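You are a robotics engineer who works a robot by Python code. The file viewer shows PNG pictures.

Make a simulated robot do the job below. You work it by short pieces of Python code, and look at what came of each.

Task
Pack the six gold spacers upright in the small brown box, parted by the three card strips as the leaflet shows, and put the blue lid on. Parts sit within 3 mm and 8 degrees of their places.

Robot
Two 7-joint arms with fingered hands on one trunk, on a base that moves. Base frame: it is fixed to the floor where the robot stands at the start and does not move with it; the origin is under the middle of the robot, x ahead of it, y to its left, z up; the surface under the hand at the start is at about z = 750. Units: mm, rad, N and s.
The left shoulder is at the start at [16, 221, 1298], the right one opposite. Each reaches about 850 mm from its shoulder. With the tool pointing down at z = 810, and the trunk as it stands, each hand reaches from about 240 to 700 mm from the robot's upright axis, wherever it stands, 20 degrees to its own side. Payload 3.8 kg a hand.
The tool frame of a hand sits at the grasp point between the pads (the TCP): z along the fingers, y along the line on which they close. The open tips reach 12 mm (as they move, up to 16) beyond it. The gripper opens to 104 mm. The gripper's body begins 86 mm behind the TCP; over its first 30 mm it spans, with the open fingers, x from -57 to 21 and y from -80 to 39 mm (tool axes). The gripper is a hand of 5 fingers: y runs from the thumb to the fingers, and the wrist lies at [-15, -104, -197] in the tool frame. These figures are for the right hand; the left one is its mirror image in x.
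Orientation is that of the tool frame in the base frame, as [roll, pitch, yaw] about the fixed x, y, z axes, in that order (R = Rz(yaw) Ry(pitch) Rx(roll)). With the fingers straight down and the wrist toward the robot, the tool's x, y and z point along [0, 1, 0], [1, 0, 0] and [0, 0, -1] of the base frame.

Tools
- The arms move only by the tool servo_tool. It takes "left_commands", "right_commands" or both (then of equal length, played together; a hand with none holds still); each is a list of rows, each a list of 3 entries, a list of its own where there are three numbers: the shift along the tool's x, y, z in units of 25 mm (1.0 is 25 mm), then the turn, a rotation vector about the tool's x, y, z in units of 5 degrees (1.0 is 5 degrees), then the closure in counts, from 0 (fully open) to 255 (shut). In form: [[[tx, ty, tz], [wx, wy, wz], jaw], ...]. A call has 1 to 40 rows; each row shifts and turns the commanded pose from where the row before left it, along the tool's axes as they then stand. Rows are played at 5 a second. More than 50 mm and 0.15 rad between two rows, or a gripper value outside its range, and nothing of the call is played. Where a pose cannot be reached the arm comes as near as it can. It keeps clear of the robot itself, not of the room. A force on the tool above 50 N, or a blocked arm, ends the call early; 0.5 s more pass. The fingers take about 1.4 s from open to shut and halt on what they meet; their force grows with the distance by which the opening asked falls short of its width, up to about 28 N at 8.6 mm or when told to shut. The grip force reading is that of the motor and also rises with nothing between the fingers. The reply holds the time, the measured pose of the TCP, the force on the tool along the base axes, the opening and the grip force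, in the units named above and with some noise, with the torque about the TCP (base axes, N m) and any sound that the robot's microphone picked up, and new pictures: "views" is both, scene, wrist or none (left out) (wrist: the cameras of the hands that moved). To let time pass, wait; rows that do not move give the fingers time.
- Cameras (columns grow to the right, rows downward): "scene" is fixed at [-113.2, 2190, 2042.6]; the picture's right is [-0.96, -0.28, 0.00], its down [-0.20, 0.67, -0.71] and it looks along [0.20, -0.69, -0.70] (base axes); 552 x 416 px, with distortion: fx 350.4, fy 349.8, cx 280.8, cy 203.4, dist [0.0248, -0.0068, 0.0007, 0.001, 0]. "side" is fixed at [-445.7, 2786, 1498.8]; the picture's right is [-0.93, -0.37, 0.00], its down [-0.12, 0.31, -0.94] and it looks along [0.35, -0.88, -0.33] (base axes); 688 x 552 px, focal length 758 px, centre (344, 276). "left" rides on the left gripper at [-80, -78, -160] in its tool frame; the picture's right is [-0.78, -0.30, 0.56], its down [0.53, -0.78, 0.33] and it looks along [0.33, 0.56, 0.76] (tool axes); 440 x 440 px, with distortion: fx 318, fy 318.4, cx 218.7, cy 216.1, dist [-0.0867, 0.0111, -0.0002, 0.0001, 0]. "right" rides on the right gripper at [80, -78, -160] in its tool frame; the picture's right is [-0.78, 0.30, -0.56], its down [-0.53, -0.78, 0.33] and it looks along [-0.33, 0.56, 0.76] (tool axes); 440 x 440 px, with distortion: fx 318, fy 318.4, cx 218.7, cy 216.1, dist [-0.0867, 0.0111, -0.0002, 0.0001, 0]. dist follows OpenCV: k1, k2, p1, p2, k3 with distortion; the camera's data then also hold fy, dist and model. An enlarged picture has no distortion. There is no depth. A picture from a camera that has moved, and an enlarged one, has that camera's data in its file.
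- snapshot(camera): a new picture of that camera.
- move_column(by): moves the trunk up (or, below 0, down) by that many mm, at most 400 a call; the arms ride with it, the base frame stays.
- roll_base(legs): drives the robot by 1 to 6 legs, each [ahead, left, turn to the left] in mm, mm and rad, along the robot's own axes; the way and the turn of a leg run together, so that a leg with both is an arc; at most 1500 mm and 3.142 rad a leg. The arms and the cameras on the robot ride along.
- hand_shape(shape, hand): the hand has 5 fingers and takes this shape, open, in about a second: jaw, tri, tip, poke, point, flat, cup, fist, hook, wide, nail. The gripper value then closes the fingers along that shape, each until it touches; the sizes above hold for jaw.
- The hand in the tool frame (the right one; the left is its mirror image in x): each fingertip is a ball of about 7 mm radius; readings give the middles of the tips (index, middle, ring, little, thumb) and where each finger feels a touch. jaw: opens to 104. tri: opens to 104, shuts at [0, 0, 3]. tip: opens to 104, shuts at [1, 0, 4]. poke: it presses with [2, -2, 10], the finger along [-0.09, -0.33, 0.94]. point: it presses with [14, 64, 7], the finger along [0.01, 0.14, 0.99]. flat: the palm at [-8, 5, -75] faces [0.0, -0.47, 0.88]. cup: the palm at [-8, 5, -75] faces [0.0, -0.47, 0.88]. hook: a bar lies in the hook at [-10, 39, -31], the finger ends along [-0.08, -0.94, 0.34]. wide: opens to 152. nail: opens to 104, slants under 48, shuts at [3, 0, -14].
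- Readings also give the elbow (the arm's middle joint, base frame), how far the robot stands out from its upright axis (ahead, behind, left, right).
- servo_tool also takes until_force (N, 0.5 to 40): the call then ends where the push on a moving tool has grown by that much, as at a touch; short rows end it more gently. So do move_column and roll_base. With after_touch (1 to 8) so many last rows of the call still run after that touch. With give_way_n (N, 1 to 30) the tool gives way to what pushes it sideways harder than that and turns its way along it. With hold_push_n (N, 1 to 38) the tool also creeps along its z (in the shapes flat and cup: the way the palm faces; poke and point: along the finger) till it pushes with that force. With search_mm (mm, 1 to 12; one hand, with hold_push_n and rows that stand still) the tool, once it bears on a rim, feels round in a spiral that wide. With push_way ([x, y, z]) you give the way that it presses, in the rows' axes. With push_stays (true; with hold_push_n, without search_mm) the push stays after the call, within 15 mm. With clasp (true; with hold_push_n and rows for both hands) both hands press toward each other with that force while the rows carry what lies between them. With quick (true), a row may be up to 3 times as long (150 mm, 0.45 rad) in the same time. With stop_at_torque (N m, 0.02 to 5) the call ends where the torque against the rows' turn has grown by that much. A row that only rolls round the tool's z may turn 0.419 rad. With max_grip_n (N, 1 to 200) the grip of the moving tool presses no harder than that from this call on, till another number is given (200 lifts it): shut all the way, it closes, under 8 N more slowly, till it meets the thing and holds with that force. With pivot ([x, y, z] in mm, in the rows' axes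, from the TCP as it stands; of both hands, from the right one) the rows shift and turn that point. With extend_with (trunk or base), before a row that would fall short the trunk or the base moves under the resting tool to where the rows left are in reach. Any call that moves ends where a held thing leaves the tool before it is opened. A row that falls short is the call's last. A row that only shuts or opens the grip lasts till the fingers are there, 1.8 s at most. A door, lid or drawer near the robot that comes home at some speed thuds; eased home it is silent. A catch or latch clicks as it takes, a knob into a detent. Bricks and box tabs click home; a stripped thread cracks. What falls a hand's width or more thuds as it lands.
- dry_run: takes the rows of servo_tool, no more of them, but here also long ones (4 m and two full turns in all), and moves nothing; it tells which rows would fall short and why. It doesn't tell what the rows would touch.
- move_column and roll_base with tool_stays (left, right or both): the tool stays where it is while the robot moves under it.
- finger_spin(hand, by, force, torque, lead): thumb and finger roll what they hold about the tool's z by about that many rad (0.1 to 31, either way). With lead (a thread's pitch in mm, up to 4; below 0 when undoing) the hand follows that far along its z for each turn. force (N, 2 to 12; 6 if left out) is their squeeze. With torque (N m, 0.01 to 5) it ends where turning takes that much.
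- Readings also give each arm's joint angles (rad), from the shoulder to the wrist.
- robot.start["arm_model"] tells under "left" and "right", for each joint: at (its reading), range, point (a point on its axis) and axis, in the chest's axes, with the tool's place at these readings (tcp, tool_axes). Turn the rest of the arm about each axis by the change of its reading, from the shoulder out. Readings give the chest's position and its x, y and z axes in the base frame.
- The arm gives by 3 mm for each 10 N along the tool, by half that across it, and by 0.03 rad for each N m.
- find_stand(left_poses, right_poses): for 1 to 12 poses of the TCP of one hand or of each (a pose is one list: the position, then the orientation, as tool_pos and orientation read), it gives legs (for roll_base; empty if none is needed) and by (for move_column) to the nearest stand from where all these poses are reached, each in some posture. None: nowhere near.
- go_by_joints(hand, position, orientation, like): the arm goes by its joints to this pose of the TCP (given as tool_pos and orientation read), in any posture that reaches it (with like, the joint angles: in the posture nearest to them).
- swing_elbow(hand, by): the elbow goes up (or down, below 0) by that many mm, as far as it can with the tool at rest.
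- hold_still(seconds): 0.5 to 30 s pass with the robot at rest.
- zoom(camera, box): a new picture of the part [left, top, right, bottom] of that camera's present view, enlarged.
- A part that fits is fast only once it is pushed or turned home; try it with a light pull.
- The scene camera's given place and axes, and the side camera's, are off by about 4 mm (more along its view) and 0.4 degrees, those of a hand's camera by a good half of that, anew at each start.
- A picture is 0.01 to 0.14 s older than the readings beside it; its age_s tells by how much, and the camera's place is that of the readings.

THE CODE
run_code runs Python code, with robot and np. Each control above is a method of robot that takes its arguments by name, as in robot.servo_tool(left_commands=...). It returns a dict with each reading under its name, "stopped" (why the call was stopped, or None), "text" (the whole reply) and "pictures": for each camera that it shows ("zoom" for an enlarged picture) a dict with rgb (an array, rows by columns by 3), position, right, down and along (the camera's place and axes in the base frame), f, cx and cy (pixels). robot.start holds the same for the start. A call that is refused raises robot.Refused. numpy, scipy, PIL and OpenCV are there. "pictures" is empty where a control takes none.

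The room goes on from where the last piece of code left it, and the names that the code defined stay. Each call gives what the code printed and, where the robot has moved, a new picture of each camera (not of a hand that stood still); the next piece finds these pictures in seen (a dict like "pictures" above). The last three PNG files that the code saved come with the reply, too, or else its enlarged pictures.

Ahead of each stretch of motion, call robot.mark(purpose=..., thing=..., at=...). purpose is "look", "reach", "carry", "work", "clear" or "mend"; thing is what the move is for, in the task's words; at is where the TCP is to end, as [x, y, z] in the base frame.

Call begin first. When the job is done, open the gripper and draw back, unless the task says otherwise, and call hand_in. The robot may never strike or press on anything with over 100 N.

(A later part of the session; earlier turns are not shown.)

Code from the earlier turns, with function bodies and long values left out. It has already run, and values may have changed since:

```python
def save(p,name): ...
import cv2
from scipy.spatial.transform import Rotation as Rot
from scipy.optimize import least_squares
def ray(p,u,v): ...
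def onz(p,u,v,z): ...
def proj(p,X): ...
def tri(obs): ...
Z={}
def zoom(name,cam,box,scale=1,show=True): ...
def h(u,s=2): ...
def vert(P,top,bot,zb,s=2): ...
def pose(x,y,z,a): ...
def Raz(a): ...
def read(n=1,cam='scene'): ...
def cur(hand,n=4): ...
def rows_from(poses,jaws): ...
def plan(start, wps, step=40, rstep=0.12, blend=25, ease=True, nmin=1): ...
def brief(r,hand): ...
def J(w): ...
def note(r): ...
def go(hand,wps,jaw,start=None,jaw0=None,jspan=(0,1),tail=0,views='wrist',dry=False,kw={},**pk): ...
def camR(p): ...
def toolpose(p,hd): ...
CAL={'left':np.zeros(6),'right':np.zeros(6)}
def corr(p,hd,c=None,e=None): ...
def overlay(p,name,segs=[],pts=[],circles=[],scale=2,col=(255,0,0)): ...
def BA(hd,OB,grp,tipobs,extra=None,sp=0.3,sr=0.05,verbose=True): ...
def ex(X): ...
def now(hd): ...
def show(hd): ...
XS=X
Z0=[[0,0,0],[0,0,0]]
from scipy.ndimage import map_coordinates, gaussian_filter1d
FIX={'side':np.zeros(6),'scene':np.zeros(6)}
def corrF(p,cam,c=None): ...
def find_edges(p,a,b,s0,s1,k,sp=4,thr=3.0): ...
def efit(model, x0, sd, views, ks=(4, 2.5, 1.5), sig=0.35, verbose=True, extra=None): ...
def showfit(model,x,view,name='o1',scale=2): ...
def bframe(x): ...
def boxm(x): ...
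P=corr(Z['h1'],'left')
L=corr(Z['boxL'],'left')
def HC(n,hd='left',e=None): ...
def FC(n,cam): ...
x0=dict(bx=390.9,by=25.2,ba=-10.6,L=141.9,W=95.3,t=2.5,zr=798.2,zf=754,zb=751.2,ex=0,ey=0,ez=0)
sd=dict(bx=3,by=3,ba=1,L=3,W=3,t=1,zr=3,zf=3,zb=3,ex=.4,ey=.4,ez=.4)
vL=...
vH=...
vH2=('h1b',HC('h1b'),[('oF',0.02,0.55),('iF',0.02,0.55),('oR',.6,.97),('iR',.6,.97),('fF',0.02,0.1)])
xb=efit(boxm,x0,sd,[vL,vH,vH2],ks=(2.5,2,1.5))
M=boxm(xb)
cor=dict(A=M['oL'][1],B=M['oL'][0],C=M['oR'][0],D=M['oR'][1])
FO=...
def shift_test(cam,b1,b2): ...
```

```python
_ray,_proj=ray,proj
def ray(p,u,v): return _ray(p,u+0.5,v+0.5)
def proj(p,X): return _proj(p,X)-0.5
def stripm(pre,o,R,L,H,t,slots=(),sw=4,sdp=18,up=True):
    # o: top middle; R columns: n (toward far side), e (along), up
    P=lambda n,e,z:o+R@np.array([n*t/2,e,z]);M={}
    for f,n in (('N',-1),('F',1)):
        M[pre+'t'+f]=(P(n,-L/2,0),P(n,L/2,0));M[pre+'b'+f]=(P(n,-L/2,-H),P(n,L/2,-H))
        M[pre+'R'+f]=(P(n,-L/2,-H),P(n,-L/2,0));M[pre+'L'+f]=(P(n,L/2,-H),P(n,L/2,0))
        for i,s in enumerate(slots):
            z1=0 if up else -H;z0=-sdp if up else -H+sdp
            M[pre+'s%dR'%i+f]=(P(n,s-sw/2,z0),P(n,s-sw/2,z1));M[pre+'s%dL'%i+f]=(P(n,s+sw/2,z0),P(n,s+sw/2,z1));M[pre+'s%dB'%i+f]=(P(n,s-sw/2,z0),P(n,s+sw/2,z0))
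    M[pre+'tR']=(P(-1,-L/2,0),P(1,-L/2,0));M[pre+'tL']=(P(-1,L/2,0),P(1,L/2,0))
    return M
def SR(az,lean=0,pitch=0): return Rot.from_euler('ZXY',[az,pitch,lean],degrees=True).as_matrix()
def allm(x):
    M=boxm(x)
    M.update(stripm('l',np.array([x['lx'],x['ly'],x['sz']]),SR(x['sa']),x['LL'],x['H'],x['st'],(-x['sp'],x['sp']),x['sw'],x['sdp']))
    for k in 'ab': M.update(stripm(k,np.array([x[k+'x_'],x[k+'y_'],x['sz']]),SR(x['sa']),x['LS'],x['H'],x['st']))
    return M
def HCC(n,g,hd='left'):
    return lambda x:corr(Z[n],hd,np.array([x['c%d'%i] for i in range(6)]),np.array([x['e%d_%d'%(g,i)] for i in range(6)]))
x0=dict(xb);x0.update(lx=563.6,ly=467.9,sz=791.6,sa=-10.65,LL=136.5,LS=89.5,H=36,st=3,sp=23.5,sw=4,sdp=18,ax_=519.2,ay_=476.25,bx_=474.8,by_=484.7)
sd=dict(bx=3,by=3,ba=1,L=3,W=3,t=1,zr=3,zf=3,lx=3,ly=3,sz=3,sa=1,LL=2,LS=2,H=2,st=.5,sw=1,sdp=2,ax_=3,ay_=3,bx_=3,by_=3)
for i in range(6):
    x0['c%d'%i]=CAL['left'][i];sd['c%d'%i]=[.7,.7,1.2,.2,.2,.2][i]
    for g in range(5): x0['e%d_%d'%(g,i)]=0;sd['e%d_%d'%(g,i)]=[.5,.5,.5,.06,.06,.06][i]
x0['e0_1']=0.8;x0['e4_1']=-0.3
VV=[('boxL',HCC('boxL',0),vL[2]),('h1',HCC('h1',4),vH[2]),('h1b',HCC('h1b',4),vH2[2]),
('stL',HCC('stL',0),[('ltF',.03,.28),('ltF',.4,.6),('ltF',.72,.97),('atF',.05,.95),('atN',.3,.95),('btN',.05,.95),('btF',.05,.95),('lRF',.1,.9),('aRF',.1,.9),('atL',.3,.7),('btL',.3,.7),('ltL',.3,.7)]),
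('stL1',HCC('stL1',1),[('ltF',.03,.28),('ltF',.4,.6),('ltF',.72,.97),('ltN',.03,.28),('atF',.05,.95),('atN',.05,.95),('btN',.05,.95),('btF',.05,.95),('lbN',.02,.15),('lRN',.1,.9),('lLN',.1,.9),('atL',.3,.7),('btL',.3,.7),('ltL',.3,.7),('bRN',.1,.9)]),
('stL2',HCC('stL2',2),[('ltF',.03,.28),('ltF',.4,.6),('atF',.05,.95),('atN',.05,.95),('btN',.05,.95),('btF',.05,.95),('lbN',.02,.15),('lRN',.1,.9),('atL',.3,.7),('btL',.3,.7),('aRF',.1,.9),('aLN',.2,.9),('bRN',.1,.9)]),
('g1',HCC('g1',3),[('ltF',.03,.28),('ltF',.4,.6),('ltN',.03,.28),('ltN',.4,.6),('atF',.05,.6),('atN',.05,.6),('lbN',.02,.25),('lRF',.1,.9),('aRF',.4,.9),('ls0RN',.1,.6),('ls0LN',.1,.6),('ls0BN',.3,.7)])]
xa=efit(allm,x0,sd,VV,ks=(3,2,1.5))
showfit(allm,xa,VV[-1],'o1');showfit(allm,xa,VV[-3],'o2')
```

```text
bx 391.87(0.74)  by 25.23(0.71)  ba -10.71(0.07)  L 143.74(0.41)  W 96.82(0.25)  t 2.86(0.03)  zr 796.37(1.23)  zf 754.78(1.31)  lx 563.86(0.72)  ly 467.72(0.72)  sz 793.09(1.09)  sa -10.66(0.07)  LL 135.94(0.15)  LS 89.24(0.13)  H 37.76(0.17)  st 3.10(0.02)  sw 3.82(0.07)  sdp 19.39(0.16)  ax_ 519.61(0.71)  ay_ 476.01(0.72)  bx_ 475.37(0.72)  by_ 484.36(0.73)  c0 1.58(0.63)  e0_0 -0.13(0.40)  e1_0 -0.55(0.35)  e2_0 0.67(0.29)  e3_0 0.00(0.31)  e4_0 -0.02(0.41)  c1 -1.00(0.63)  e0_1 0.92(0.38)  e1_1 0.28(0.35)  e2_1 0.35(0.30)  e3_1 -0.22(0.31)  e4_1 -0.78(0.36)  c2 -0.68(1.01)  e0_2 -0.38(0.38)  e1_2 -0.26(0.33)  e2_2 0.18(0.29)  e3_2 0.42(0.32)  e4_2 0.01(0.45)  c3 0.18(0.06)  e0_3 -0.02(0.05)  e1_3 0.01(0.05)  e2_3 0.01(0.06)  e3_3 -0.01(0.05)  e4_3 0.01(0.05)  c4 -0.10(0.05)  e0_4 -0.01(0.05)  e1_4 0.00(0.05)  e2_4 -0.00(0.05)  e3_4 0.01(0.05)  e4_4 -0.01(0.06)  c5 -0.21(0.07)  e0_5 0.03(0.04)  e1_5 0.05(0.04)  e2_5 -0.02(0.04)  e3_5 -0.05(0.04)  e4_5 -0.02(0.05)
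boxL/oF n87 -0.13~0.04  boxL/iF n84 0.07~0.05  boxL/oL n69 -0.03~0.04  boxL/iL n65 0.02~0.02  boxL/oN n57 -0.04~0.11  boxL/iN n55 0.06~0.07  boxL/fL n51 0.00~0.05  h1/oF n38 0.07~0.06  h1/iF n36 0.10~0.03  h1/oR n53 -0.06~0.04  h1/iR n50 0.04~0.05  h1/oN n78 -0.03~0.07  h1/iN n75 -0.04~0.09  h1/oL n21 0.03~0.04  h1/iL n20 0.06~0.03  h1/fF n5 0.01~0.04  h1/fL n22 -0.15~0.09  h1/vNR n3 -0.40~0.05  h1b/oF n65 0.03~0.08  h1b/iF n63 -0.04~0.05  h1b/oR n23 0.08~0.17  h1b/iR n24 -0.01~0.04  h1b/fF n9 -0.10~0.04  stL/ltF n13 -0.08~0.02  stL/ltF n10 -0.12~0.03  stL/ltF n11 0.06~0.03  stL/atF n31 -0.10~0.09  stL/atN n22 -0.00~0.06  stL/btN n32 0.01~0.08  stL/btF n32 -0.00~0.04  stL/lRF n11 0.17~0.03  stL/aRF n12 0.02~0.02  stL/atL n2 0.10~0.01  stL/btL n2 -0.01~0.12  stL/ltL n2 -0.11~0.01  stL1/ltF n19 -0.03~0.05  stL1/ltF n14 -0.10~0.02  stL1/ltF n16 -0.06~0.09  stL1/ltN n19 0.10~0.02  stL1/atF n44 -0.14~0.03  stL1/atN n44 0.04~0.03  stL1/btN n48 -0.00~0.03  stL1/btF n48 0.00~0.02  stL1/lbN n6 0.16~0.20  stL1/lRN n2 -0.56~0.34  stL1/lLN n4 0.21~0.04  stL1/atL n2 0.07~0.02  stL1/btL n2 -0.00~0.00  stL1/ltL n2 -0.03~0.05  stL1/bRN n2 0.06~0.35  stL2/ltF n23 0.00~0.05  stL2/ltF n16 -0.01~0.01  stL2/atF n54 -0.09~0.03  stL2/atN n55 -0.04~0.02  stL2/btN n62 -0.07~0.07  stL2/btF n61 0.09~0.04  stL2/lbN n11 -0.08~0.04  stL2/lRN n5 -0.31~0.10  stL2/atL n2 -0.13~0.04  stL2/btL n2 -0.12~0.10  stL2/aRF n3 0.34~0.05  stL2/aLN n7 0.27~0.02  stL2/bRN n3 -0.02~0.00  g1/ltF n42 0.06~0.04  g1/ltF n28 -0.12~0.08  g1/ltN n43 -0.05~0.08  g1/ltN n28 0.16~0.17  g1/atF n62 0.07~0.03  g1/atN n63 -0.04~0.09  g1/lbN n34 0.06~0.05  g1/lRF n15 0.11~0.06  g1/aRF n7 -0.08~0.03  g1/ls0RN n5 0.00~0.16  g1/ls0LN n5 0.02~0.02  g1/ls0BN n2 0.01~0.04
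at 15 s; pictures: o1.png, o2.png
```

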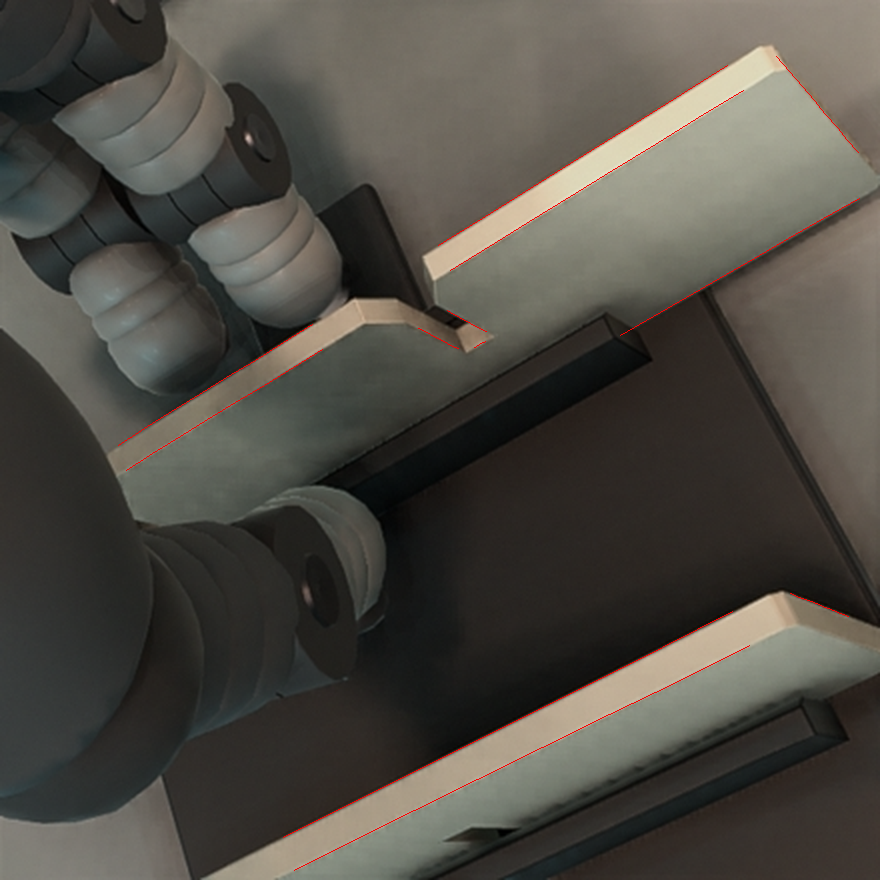

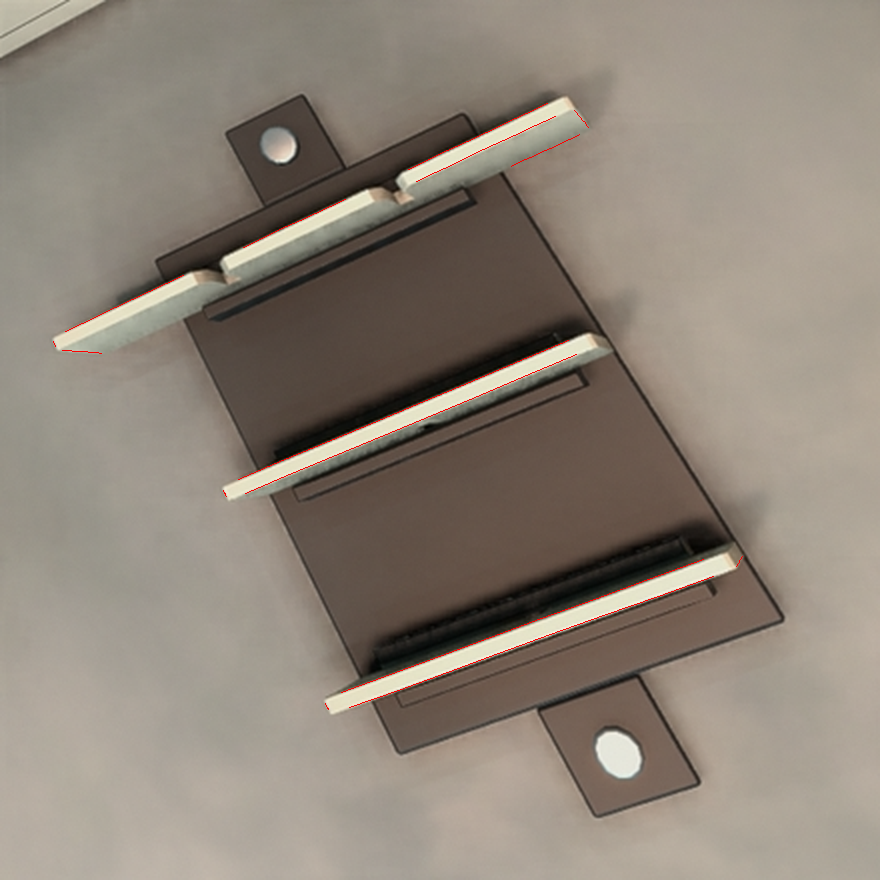

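```python
CAL['left']=np.array([xa['c%d'%i] for i in range(6)])
BOX=dict(bx=391.87,by=25.6,ba=-10.7,L=143.85,W=96.85,t=2.88,zr=796.5,zf=754.7,zb=751.6)
def heldm(x):
    M=boxm(x)
    M.update(stripm('l',np.array([x['lx'],x['ly'],x['lz']]),SR(x['la'],x['ll'],x['lp']),136,38,3.05,(-23.5,23.5),3.9,19.5))
    return M
def ptfit(model,x0,sd,obs,verbose=True):
    names=[k for k in x0 if sd.get(k,0)>0];S=np.array([sd[k] for k in names]);v0=np.array([x0[k] for k in names],float)
    def res(v):
        y=dict(x0);y.update(zip(names,v));M=model(y)
        return np.concatenate([proj(cf(y),M[e][0]+(M[e][1]-M[e][0])*s)[0]-[h(u,sc),h(w,sc)] for cf,e,s,u,w,sc in obs]+[(v-v0)/S])
    so=least_squares(res,v0,x_scale=S);y=dict(x0);y.update(zip(names,so.x))
    if verbose: print({k:round(float(y[k]),2) for k in names},so.fun[:2*len(obs)].round(1))
    return y
T,R=now('left')
x0=dict(BOX,lx=T[0]+3,ly=T[1],lz=T[2]+9.5,la=-10.7,ll=6,lp=0)
sd=dict(bx=1,by=1,ba=.1,zr=.7,lx=4,ly=4,lz=4,la=3,ll=6,lp=3)
for cam in FIX:
    for i in range(6): x0[cam+str(i)]=FIX[cam][i];sd[cam+str(i)]=[1.5,1.5,1.5,.03,.03,.05][i]
cH=HC('h1b');cS=FC('h1c','side');cS2=FC('h1S','side');cC=FC('h1d','scene')
x1=ptfit(heldm,x0,sd,[(cH,'ltN',0,664,159,2),(cH,'ltF',0,651,137,2),(cH,'lbN',0,786,314,2),(cH,'ls0BN',0,382,444,2),(cH,'ls0BN',1,356,459,2),(cH,'oR',1,756,29,2),
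 (cS,'ltN',1,130,350,1),(cS,'lbN',1,144,507,1),(cS,'lbN',0,418,397,1),(cS,'ltN',0,405,244,1),(cS,'oR',1,263,492,1),
 (cC,'ltN',1,206,219,1),(cC,'lbN',1,211,277,1),(cC,'oL',1,143,302,1),(cC,'oL',0,288,337,1),(cC,'oR',0,383,233,1)])
V=[('h1',HC('h1'),vH[2]),('h1b',cH,vH2[2]+[('ltF',.02,.28),('ltF',.39,.6),('ltN',.02,.28),('ltN',.39,.6),('lbN',.02,.48),('lRF',.3,.9),('ls0RN',.1,.6),('ls0LN',.1,.6),('ls0BN',.3,.7)]),
('h1c',cS,[('lLF',.1,.9),('lbN',.03,.97),('lRN',.1,.9),('ltF',.8,.97),('oF',.03,.5),('oR',.3,.97)]),
('h1S',cS2,[('vFL',.1,.9),('oF',.03,.97),('oR',.1,.97),('bL',.05,.95)]),
('h1d',cC,[('lLF',.1,.9),('lbN',.3,.97),('lRN',.1,.9),('ltF',.75,.97),('vFL',.1,.9),('vNR',.1,.9),('oF',.7,.97),('oR',.05,.9),('iL',.05,.95),('iN',.05,.95)])]
x2=efit(heldm,x1,sd,V,ks=(3,2,1.5))
showfit(heldm,x2,V[1],'o1');showfit(heldm,x2,V[2],'o2',1);showfit(heldm,x2,V[4],'o3',1)
o=np.array([x2['lx'],x2['ly'],x2['lz']]);Rs=Rot.from_matrix(SR(x2['la'],x2['ll'],x2['lp']))
print('top in tool',R.inv().apply(o-T))
```

```text
{'bx': 391.08, 'by': 26.08, 'ba': -10.68, 'zr': 796.44, 'lx': 397.86, 'ly': 36.67, 'lz': 866.71, 'la': -11.54, 'll': 6.82, 'lp': -0.3, 'side0': -5.98, 'side1': -1.54, 'side2': -2.59, 'side3': 0.26, 'side4': -0.21, 'side5': -0.13, 'scene0': -5.09, 'scene1': 0.57, 'scene2': -1.85, 'scene3': 0.08, 'scene4': -0.26, 'scene5': -0.08} [-0.8  0.  -1.  -0.4  0.6  0.   1.  -0.7 -0.6  0.1  1.3  0.9  0.4 -1.  -0.3  0.8  0.1  0.7  1.3  0.2 -1.5 -0.7 -0.2 -0.3  0.2  0.5  0.4 -0.8 -0.8
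  1.4  0.4 -0.8]
bx 391.88(0.03)  by 26.03(0.02)  ba -10.65(0.03)  zr 796.33(0.06)  lx 398.05(0.05)  ly 36.68(0.03)  lz 866.55(0.07)  la -11.46(0.03)  ll 7.24(0.06)  lp -0.22(0.05)  side0 -5.58(1.07)  side1 -0.71(1.20)  side2 -1.22(1.00)  side3 0.25(0.02)  side4 -0.21(0.02)  side5 -0.01(0.03)  scene0 -4.79(1.01)  scene1 -1.11(1.14)  scene2 -2.61(1.04)  scene3 0.07(0.02)  scene4 -0.27(0.02)  scene5 -0.04(0.04)
h1/oF n38 0.08~0.06  h1/iF n36 0.06~0.04  h1/oR n53 0.04~0.06  h1/iR n50 0.06~0.08  h1/oN n78 -0.10~0.08  h1/iN n75 -0.02~0.10  h1/oL n21 -0.06~0.05  h1/iL n20 0.01~0.04  h1/fF n5 -0.02~0.04  h1/fL n22 -0.21~0.07  h1/vNR n2 -0.19~0.10  h1b/oF n65 0.06~0.09  h1b/iF n63 -0.10~0.04  h1b/oR n23 0.13~0.14  h1b/iR n25 -0.04~0.05  h1b/fF n9 -0.14~0.04  h1b/ltF n44 0.01~0.01  h1b/ltF n28 -0.00~0.17  h1b/ltN n44 0.10~0.03  h1b/ltN n29 -0.18~0.18  h1b/lbN n66 0.08~0.02  h1b/lRF n15 -0.20~0.14  h1b/ls0RN n6 1.19~0.03  h1b/ls0LN n6 0.07~0.30  h1b/ls0BN n2 -0.76~0.01  h1c/lLF n31 -0.08~0.42  h1c/lbN n69 -0.71~0.28  h1c/lRN n30 0.23~0.20  h1c/ltF n12 0.16~0.05  h1c/oF n34 0.11~0.06  h1c/oR n58 -0.56~0.33  h1S/vFL n15 -0.02~0.15  h1S/oF n30 0.01~0.06  h1S/oR n32 1.37~0.23  h1S/bL n19 0.09~0.10  h1d/lLF n11 -0.07~0.09  h1d/lbN n23 -0.04~0.07  h1d/lRN n7 0.05~0.24  h1d/ltF n7 -0.13~0.04  h1d/vFL n12 0.16~0.19  h1d/vNR n12 -0.16~0.21  h1d/oF n9 0.05~0.05  h1d/oR n23 -0.45~0.09  h1d/iL n31 0.21~0.09  h1d/iN n30 0.08~0.14
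top in tool [-1.05  2.51 -9.24]
at 15 s; pictures: o1.png, o2.png, o3.png
```

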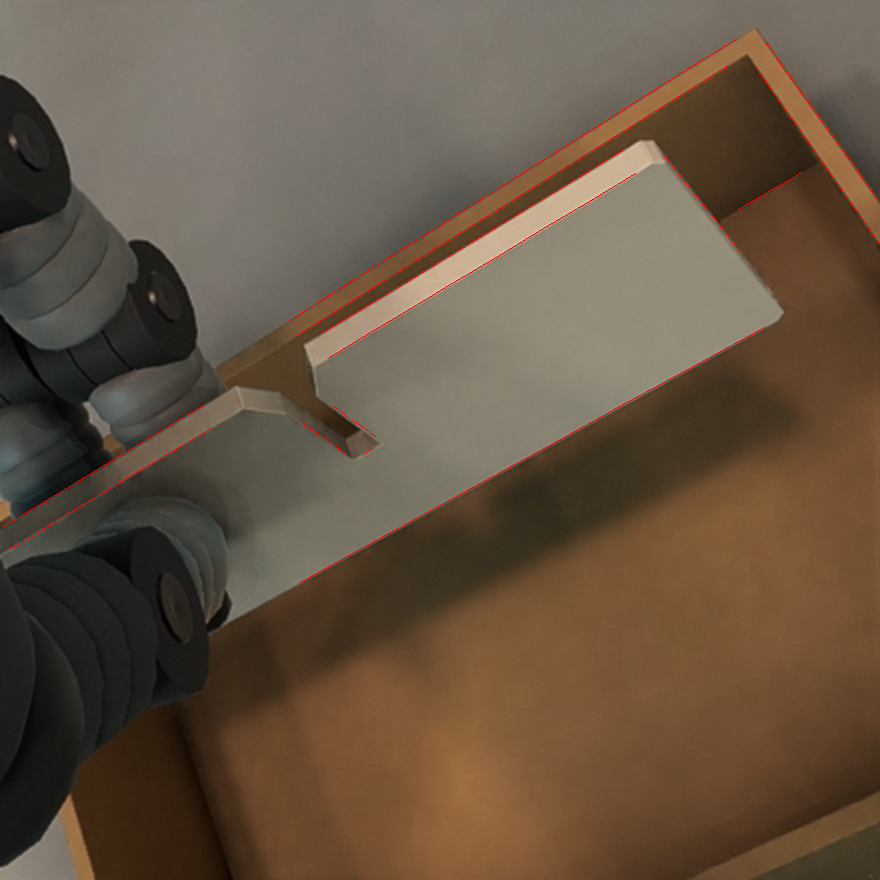

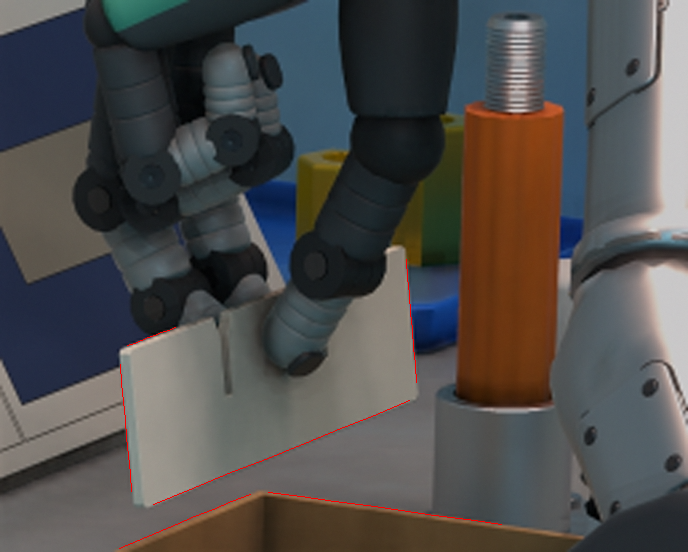

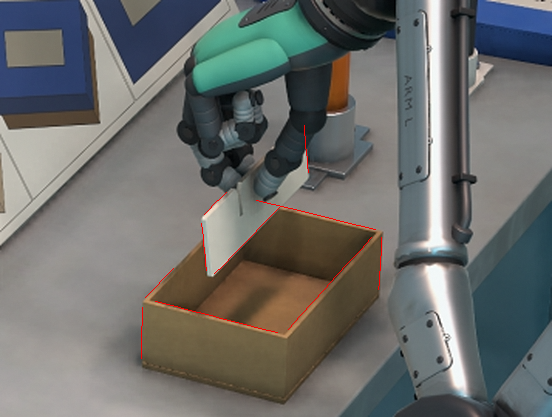

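```python
for cam in FIX: FIX[cam]=np.array([x2[cam+str(i)] for i in range(6)])
def tool_for(o,Rs,o2,Rs2,T,R):
    D=Rs2*Rs.inv();return o2+D.apply(T-o),D*R
tgt=tool_for(o,Rs,np.array([x2['bx'],x2['by'],x2['zr']+4+38]),Rot.from_matrix(SR(x2['ba'])),T,R)
print(tgt[0])
go('left',[tgt,(tgt[0]-[0,0,47],tgt[1])],255,dry=True)
r=go('left',[tgt],255,step=20,rstep=0.045,tail=1,views='none');show('left');print(r['left_fingertips'],r.get('left_touch'))
zoom('i1','left',[180,170,440,430],2)
zoom('i1b','left',[200,180,360,340],2,show=False)
zoom('i1S','side',[380,175,435,225])
zoom('i1C','scene',[285,90,315,122])
```

```text
[390.8   27.29 828.84]
4 every row is in reach
left fingertips at the last pose, as now bent (base frame): [[398.0, 18.0, 782.0], [402.0, 34.0, 782.0], [382.0, 54.0, 849.0], [383.0, 66.0, 854.0], [386.0, 28.0, 782.0]]
t 16.5 stopped None pos [390.4, 26.8, 829.2] az -9.85 z-axis [ 7.19 -1.19] F [0.0, -0.2, -0.1] w 8.6 grip 10.1 elbow [174.4, 321.9, 828.9]
left now [390.94  27.33 829.66] az -9.83 zaxis [ 7.22 -1.21]
[[-7.9, 7.9, 2.7], [9.1, 9.3, 3.1], [24.9, -4.5, -65.8], [37.2, -5.3, -71.3], [0.2, -5.4, 0.8]] [[-8.2, 2.8, 1.7], [9.2, 3.4, 1.6], None, None, [-0.1, 0.8, 1.6]]
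at 16 s; pictures: scene, left, side, i1.png, i1S.png, i1C.png
```

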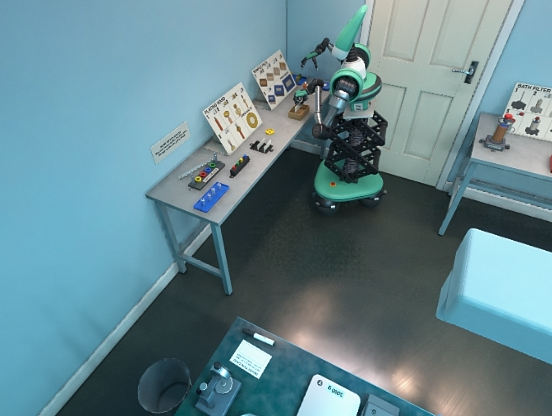

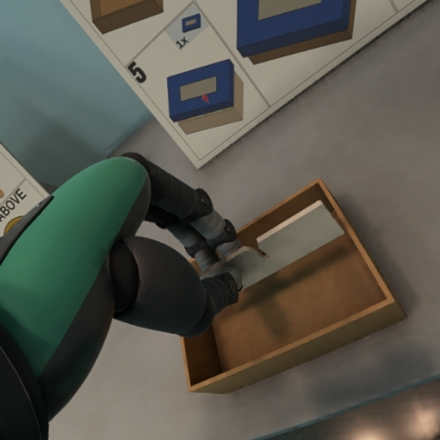

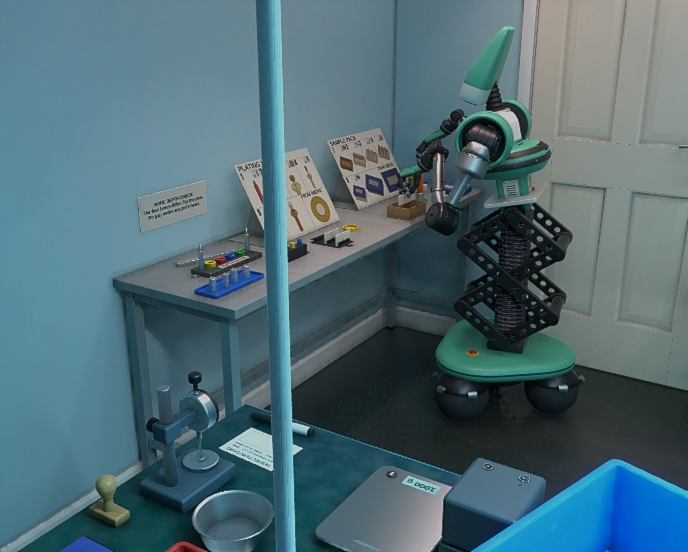

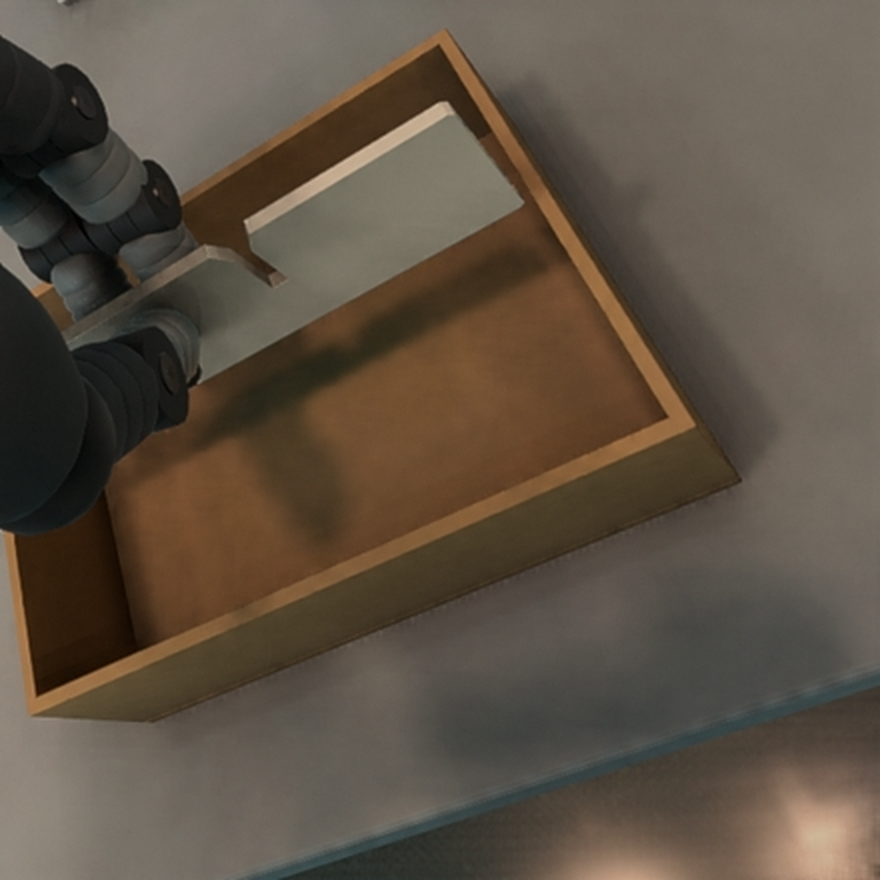

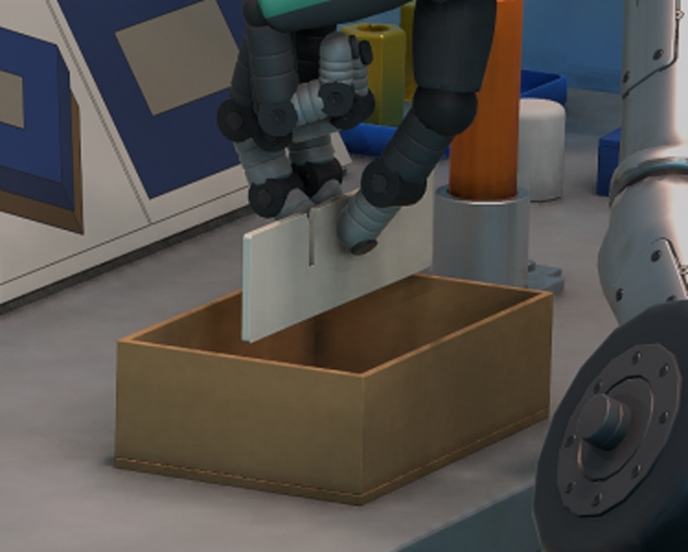

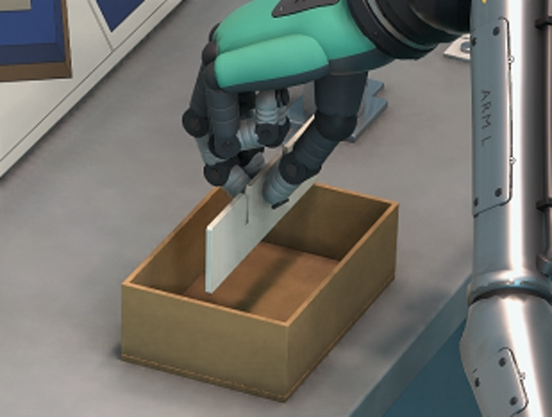

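```python
inT=(R.inv().apply(o-T),R.inv()*Rs)
def pred_strip(inT,hd='left'):
    T,R=now(hd);o=T+R.apply(inT[0]);e=(R*inT[1]).as_euler('ZXY',degrees=True);return dict(lx=o[0],ly=o[1],lz=o[2],la=e[0],lp=e[1],ll=e[2])
def rel(x,pre='l'):
    c,u,v=bframe(x);o=np.array([x[pre+'x'],x[pre+'y'],x[pre+'z']]);Rs=SR(x[pre+'a'],x[pre+'l'],x[pre+'p']);b=o+Rs@[0,0,-38]
    print(pre,'top u,v',np.array([(o-c)@u,(o-c)@v]),'bottom u,v',np.array([(b-c)@u,(b-c)@v]),'bottom over floor %.2f'%(b[2]-x['zr']+42),'yaw %.2f lean %.2f pitch %.2f'%(x[pre+'a']-x['ba'],x[pre+'l'],x[pre+'p']))
def fixsd(x0,sd):
    for cam in FIX:
        for i in range(6): x0[cam+str(i)]=FIX[cam][i];sd[cam+str(i)]=[1.0,1.0,1.0,.02,.02,.04][i]
def heldm(x):
    y=dict(x,zf=x['zr']-41.8,zb=x['zr']-45);M=boxm(y)
    M.update(stripm('l',np.array([x['lx'],x['ly'],x['lz']]),SR(x['la'],x['ll'],x['lp']),136,38,3.05,(-23.5,23.5),3.9,19.5))
    return M
x0=dict(BOX,**pred_strip(inT));x0.update(bx=x2['bx'],by=x2['by'],zr=x2['zr']);rel(x0)
sd=dict(bx=1,by=1,ba=.1,zr=1,lx=1,ly=1,lz=1,la=.5,ll=.7,lp=.5);fixsd(x0,sd)
SE=[('ltF',.02,.28),('ltF',.39,.6),('ltN',.02,.28),('ltN',.39,.6),('lbN',.02,.48),('lRF',.3,.9),('ls0RN',.1,.6),('ls0LN',.1,.6)]
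V=[('i1',HC('i1'),[('oF',0.02,0.55),('iF',0.02,0.55),('oR',.03,.97),('iR',.03,.3),('iR',.7,.97),('oN',.03,.97),('iN',.03,.97),('oL',.03,.4),('iL',.03,.4),('fL',.3,.6),('bN',.05,.95)]),
('i1b',HC('i1b'),[('oF',0.02,0.55),('iF',0.02,0.55),('oR',.4,.97),('iR',.7,.97)]+SE),
('i1S',FC('i1S','side'),[('lLF',.1,.9),('lbN',.2,.97),('ltF',.85,.97),('vFL',.1,.9),('vNR',.1,.9),('oF',.6,.97),('oR',.05,.4),('iL',.05,.95),('iN',.05,.95)]),
('i1C',FC('i1C','scene'),[('lLF',.1,.9),('lbN',.2,.97),('ltF',.8,.97),('vFL',.1,.9),('vNR',.1,.9),('oF',.4,.97),('oR',.05,.5),('iL',.05,.95),('iN',.05,.95)])]
x3=efit(heldm,x0,sd,V,ks=(3,2,1.5));rel(x3)
x3b=efit(heldm,x0,sd,V[:2],ks=(3,2,1.5),verbose=False);rel(x3b)
showfit(heldm,x3,V[1],'o1');showfit(heldm,x3,V[2],'o2',2)
```

```text
l top u,v [0.16 0.07] bottom u,v [0.07 0.07] bottom over floor 46.82 yaw 0.11 lean 0.14 pitch 0.00
bx 392.04(0.04)  by 25.52(0.02)  ba -10.66(0.02)  zr 796.60(0.06)  lx 392.01(0.07)  ly 26.06(0.03)  lz 839.33(0.09)  la -10.68(0.07)  lp 0.00(0.09)  ll 0.35(0.07)  side0 -5.34(0.74)  side1 -1.34(0.82)  side2 -0.75(0.71)  side3 0.25(0.01)  side4 -0.21(0.01)  side5 0.01(0.03)  scene0 -4.68(0.69)  scene1 -1.83(0.82)  scene2 -2.22(0.72)  scene3 0.07(0.01)  scene4 -0.28(0.02)  scene5 0.01(0.03)
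i1/oF n38 0.03~0.05  i1/iF n36 0.02~0.03  i1/oR n55 0.06~0.07  i1/iR n17 0.11~0.10  i1/iR n11 -0.06~0.04  i1/oN n85 -0.03~0.06  i1/iN n81 0.20~0.10  i1/oL n16 -0.28~0.06  i1/iL n19 -0.11~0.05  i1/fL n12 -0.11~0.04  i1/bN n71 0.22~0.09  i1b/oF n63 -0.24~0.08  i1b/iF n61 -0.22~0.04  i1b/oR n48 0.08~0.06  i1b/iR n20 -0.02~0.04  i1b/ltF n44 -0.08~0.02  i1b/ltF n28 0.01~0.10  i1b/ltN n44 0.08~0.02  i1b/ltN n28 -0.02~0.65  i1b/lbN n65 -0.10~0.05  i1b/lRF n15 -0.15~0.13  i1b/ls0RN n6 1.11~0.04  i1b/ls0LN n6 0.16~0.32  i1S/lLF n21 -0.16~0.12  i1S/lbN n38 0.14~0.05  i1S/ltF n6 -0.00~0.01  i1S/vFL n25 0.29~0.20  i1S/vNR n24 -0.02~0.18  i1S/oF n20 -0.04~0.09  i1S/oR n21 -0.82~0.15  i1S/iL n52 0.08~0.13  i1S/iN n44 0.05~0.12  i1C/lLF n13 0.11~0.07  i1C/lbN n30 -0.05~0.10  i1C/ltF n6 -0.13~0.03  i1C/vFL n15 -0.12~0.12  i1C/vNR n14 -0.03~0.22  i1C/oF n24 0.11~0.10  i1C/oR n18 -0.50~0.06  i1C/iL n36 0.35~0.06  i1C/iN n35 0.09~0.16
l top u,v [-0.12  0.52] bottom u,v [-0.35  0.52] bottom over floor 46.73 yaw -0.02 lean 0.35 pitch 0.00
l top u,v [-0.72  0.42] bottom u,v [-0.8   0.46] bottom over floor 47.53 yaw 0.05 lean 0.12 pitch 0.06
at 16 s; pictures: o1.png, o2.png
```

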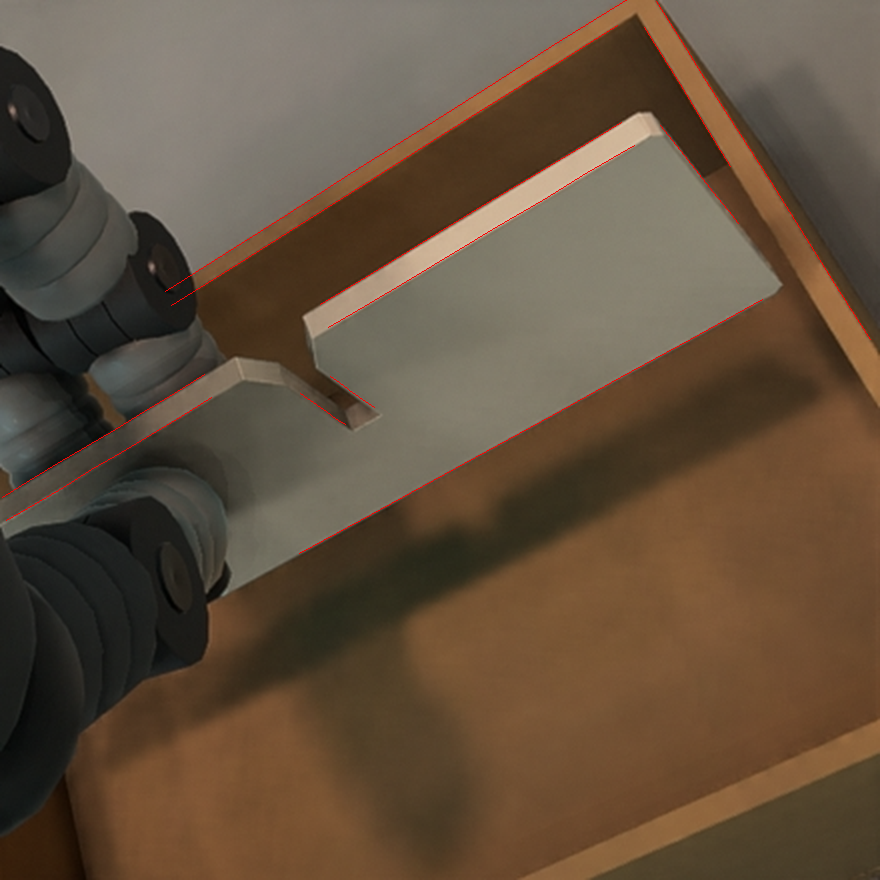

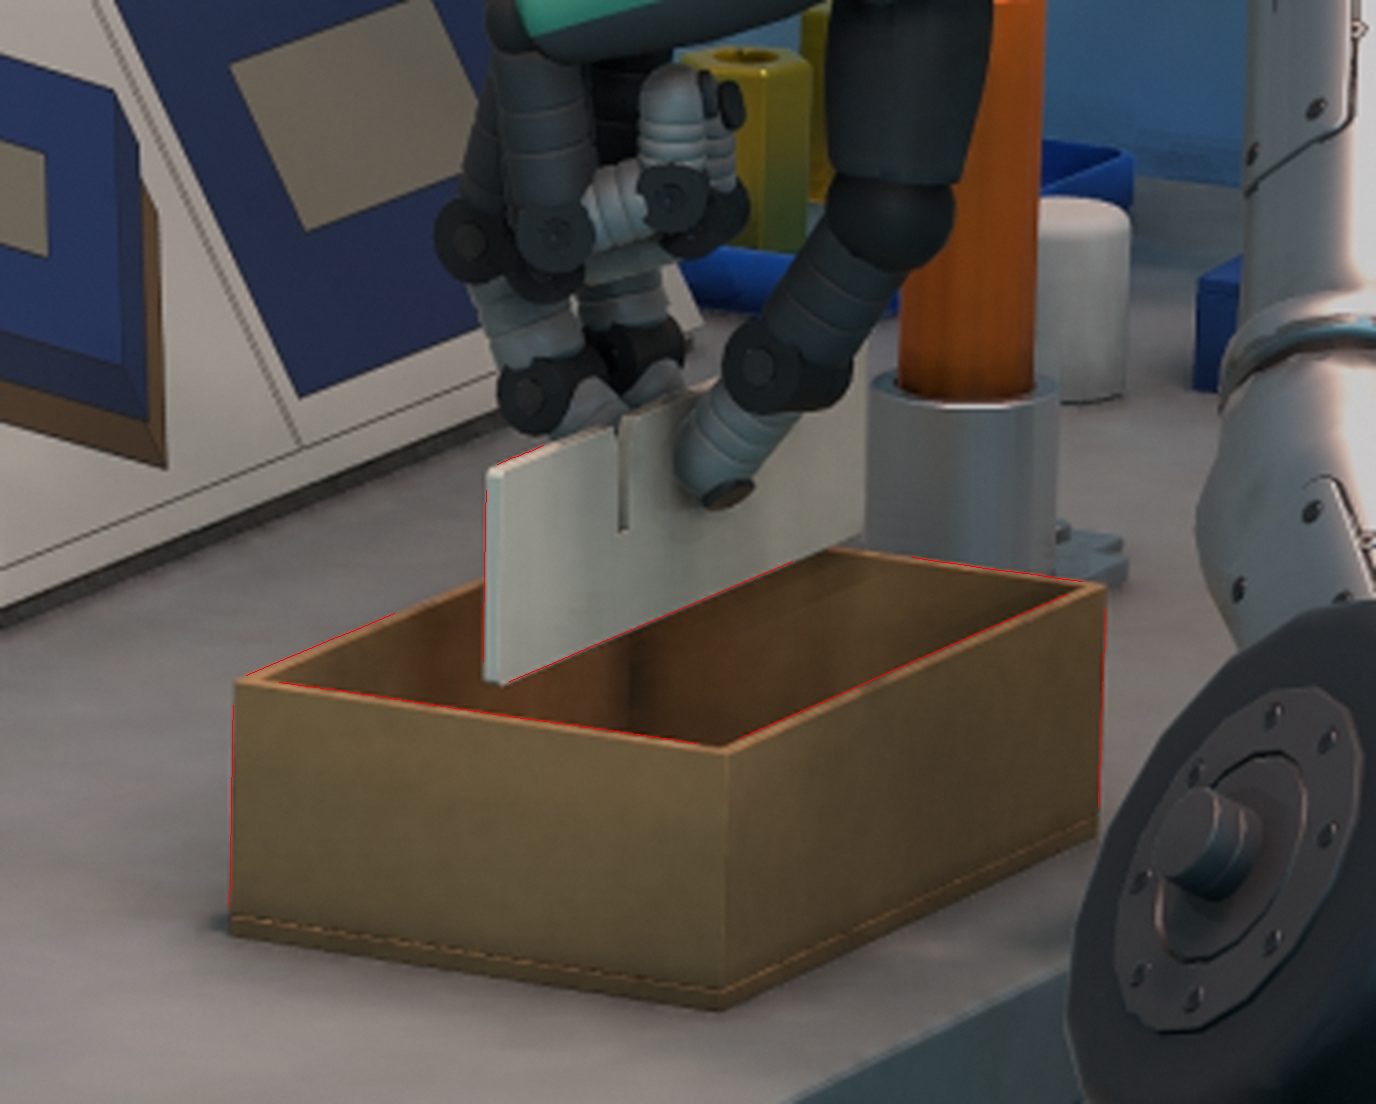

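```python
c_,U,Vv=bframe(x3);UP=np.array([0,0,1.])
def line(hd,deltas,jaw,rots=None,tail=0,**kw):
    T,R=now(hd);poses=[(T,R)]
    for i,d in enumerate(deltas):
        poses.append((poses[-1][0]+np.array(d,float),(Rot.from_rotvec(np.radians(rots[i]))*poses[-1][1]) if rots is not None and i<len(rots) else poses[-1][1]))
    jaws=list(jaw) if np.ndim(jaw) else [jaw]*len(deltas)
    rows=rows_from(poses,jaws)+[Z0+[float(jaws[-1])]]*tail
    r=note(robot.servo_tool(**{hd+'_commands':rows},views='none',**kw));brief(r,hd);show(hd);return r
r=line('left',[U*0.3-Vv*0.45-UP*2]+[-UP*3]+[-UP*4.8]*7+[-UP*3.4,-UP*2],255,until_force=2.5)
zoom('j1','left',[150,150,440,440],2)
zoom('j1b','left',[200,160,370,330],2,show=False)
zoom('j1C','scene',[285,92,315,122])
```

```text
t 18.9 stopped None pos [391.6, 24.8, 785.4] az -9.74 z-axis [ 7.08 -1.16] F [0.7, 0.1, -0.6] w 8.9 grip 10.0 elbow [150.6, 333.7, 828.2]
left now [392.73  25.38 785.36] az -9.84 zaxis [ 7.09 -1.18]
at 19 s; pictures: scene, left, side, j1.png, j1C.png
```

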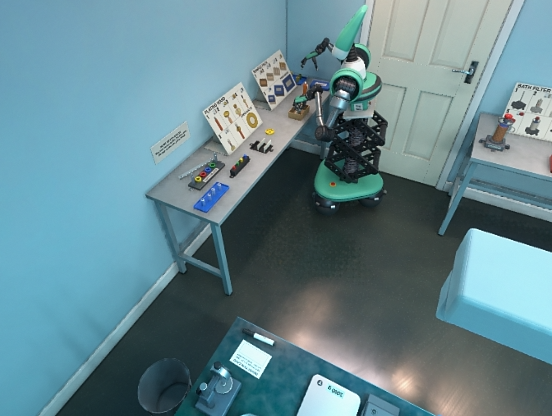

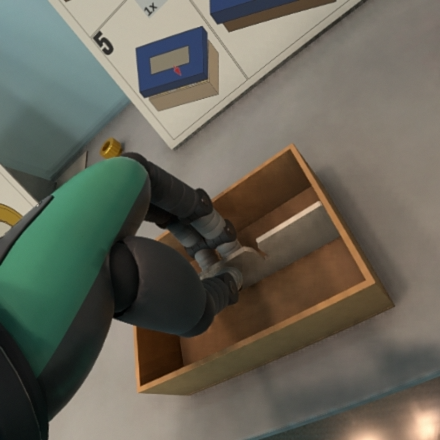

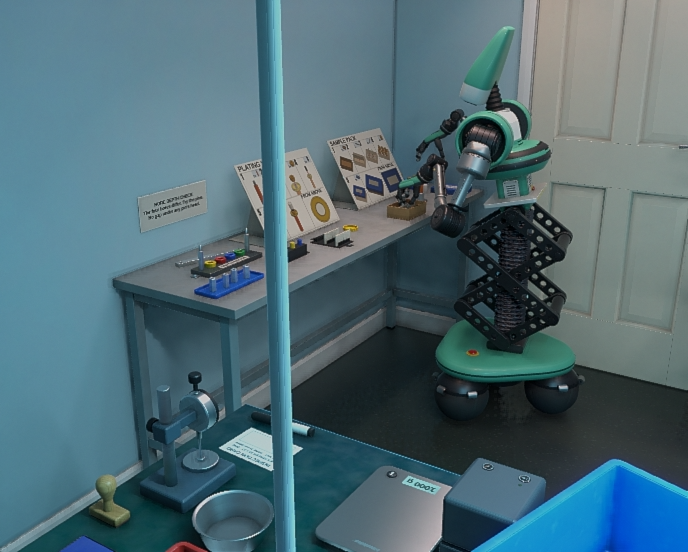

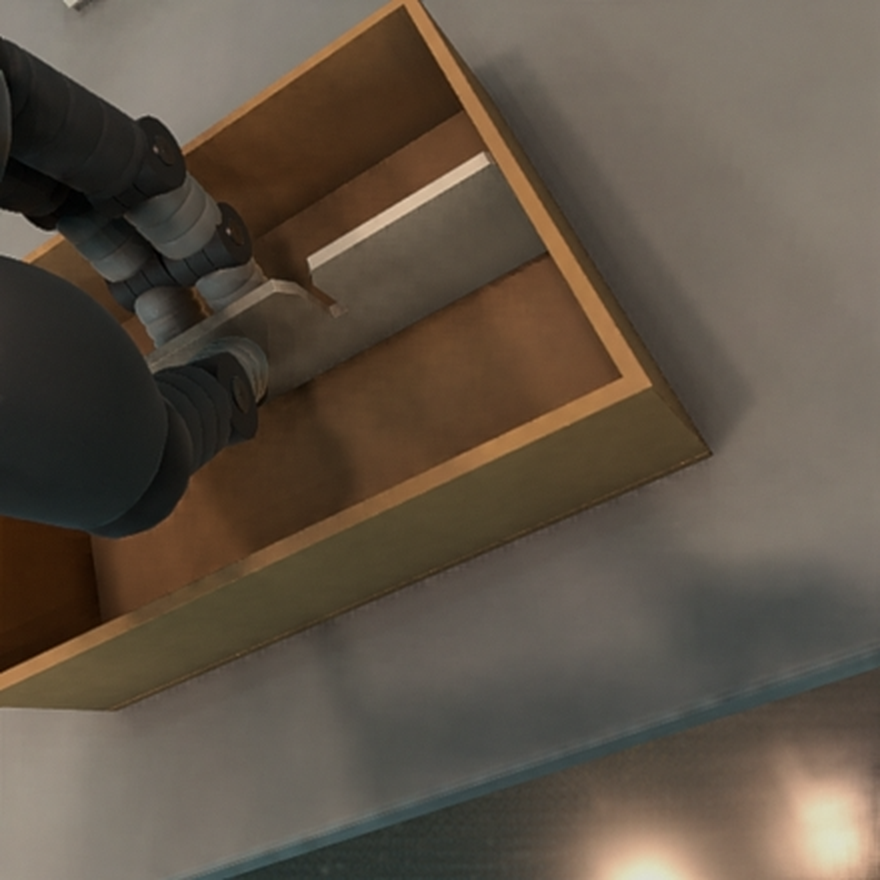

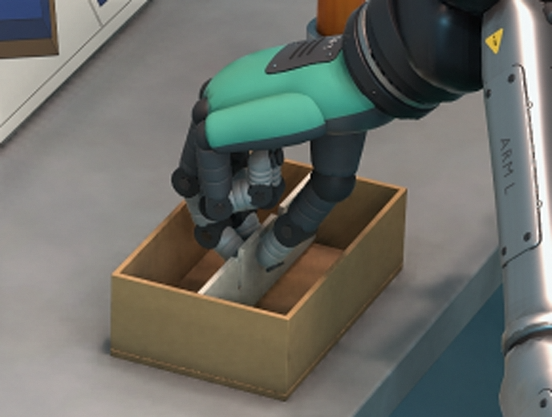

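```python
x0=dict(BOX,**pred_strip(inT));x0.update(bx=x3['bx'],by=x3['by'],zr=x3['zr']);rel(x0)
sd=dict(bx=1,by=1,ba=.1,zr=1,lx=1,ly=1,lz=1,la=.3,ll=.3,lp=.3);fixsd(x0,sd)
SE=[('ltF',.02,.28),('ltF',.39,.6),('ltN',.02,.28),('lbN',.1,.45),('ls0LN',.1,.6),('ltR',.3,.7)]
V=[('j1',HC('j1'),[('oF',0.02,0.45),('iF',0.02,0.45),('oR',.03,.97),('iR',.03,.97),('oN',.03,.97),('iN',.03,.97),('fF',.1,.4),('fL',.3,.5),('bN',.05,.95)]),
('j1b',HC('j1b'),[('oF',0.02,0.45),('iF',0.02,0.45),('oR',.1,.97),('iR',.1,.97)]+SE),
('j1C',FC('j1C','scene'),[('ltF',.8,.97),('ltF',.03,.15),('vFL',.1,.9),('vNR',.1,.9),('oF',.6,.97),('oR',.05,.4),('iL',.05,.95),('iN',.05,.95)])]
x4=efit(heldm,x0,sd,V,ks=(5,3,1.5));rel(x4)
showfit(heldm,x4,V[1],'o1')
```

```text
l top u,v [ 2.05 -1.05] bottom u,v [ 1.87 -1.04] bottom over floor 2.25 yaw 0.10 lean 0.27 pitch 0.01
bx 392.01(0.05)  by 25.29(0.02)  ba -10.73(0.03)  zr 796.70(0.06)  lx 392.77(0.17)  ly 24.10(0.04)  lz 796.32(0.23)  la -10.75(0.16)  lp 0.15(0.22)  ll 0.18(0.10)  side0 -5.58(1.00)  side1 -0.71(1.00)  side2 -1.22(1.00)  side3 0.25(0.02)  side4 -0.21(0.02)  side5 -0.01(0.04)  scene0 -4.71(0.70)  scene1 -1.81(0.81)  scene2 -2.21(0.73)  scene3 0.07(0.01)  scene4 -0.28(0.02)  scene5 0.00(0.03)
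j1/oF n29 0.05~0.02  j1/iF n31 -0.01~0.03  j1/oR n51 0.01~0.06  j1/iR n50 0.00~0.06  j1/oN n83 -0.13~0.07  j1/iN n80 -0.15~0.16  j1/fF n19 -0.19~0.03  j1/fL n5 0.03~0.09  j1/bN n73 0.17~0.09  j1b/oF n44 0.06~0.06  j1b/iF n46 -0.10~0.07  j1b/oR n72 -0.08~0.10  j1b/iR n72 -0.01~0.10  j1b/ltF n41 0.02~0.02  j1b/ltF n26 0.22~0.11  j1b/ltN n42 -0.07~0.02  j1b/lbN n46 -0.03~0.04  j1b/ls0LN n6 0.13~0.07  j1b/ltR n2 -0.10~0.03  j1C/ltF n7 -0.26~0.05  j1C/ltF n4 -0.75~0.05  j1C/vFL n16 0.05~0.11  j1C/vNR n15 -0.02~0.22  j1C/oF n16 0.59~0.09  j1C/oR n12 -0.44~0.07  j1C/iL n37 0.26~0.10  j1C/iN n38 0.09~0.14
l top u,v [ 0.97 -1.03] bottom u,v [ 0.85 -0.93] bottom over floor 3.62 yaw -0.01 lean 0.18 pitch 0.15
at 19 s; pictures: o1.png
```

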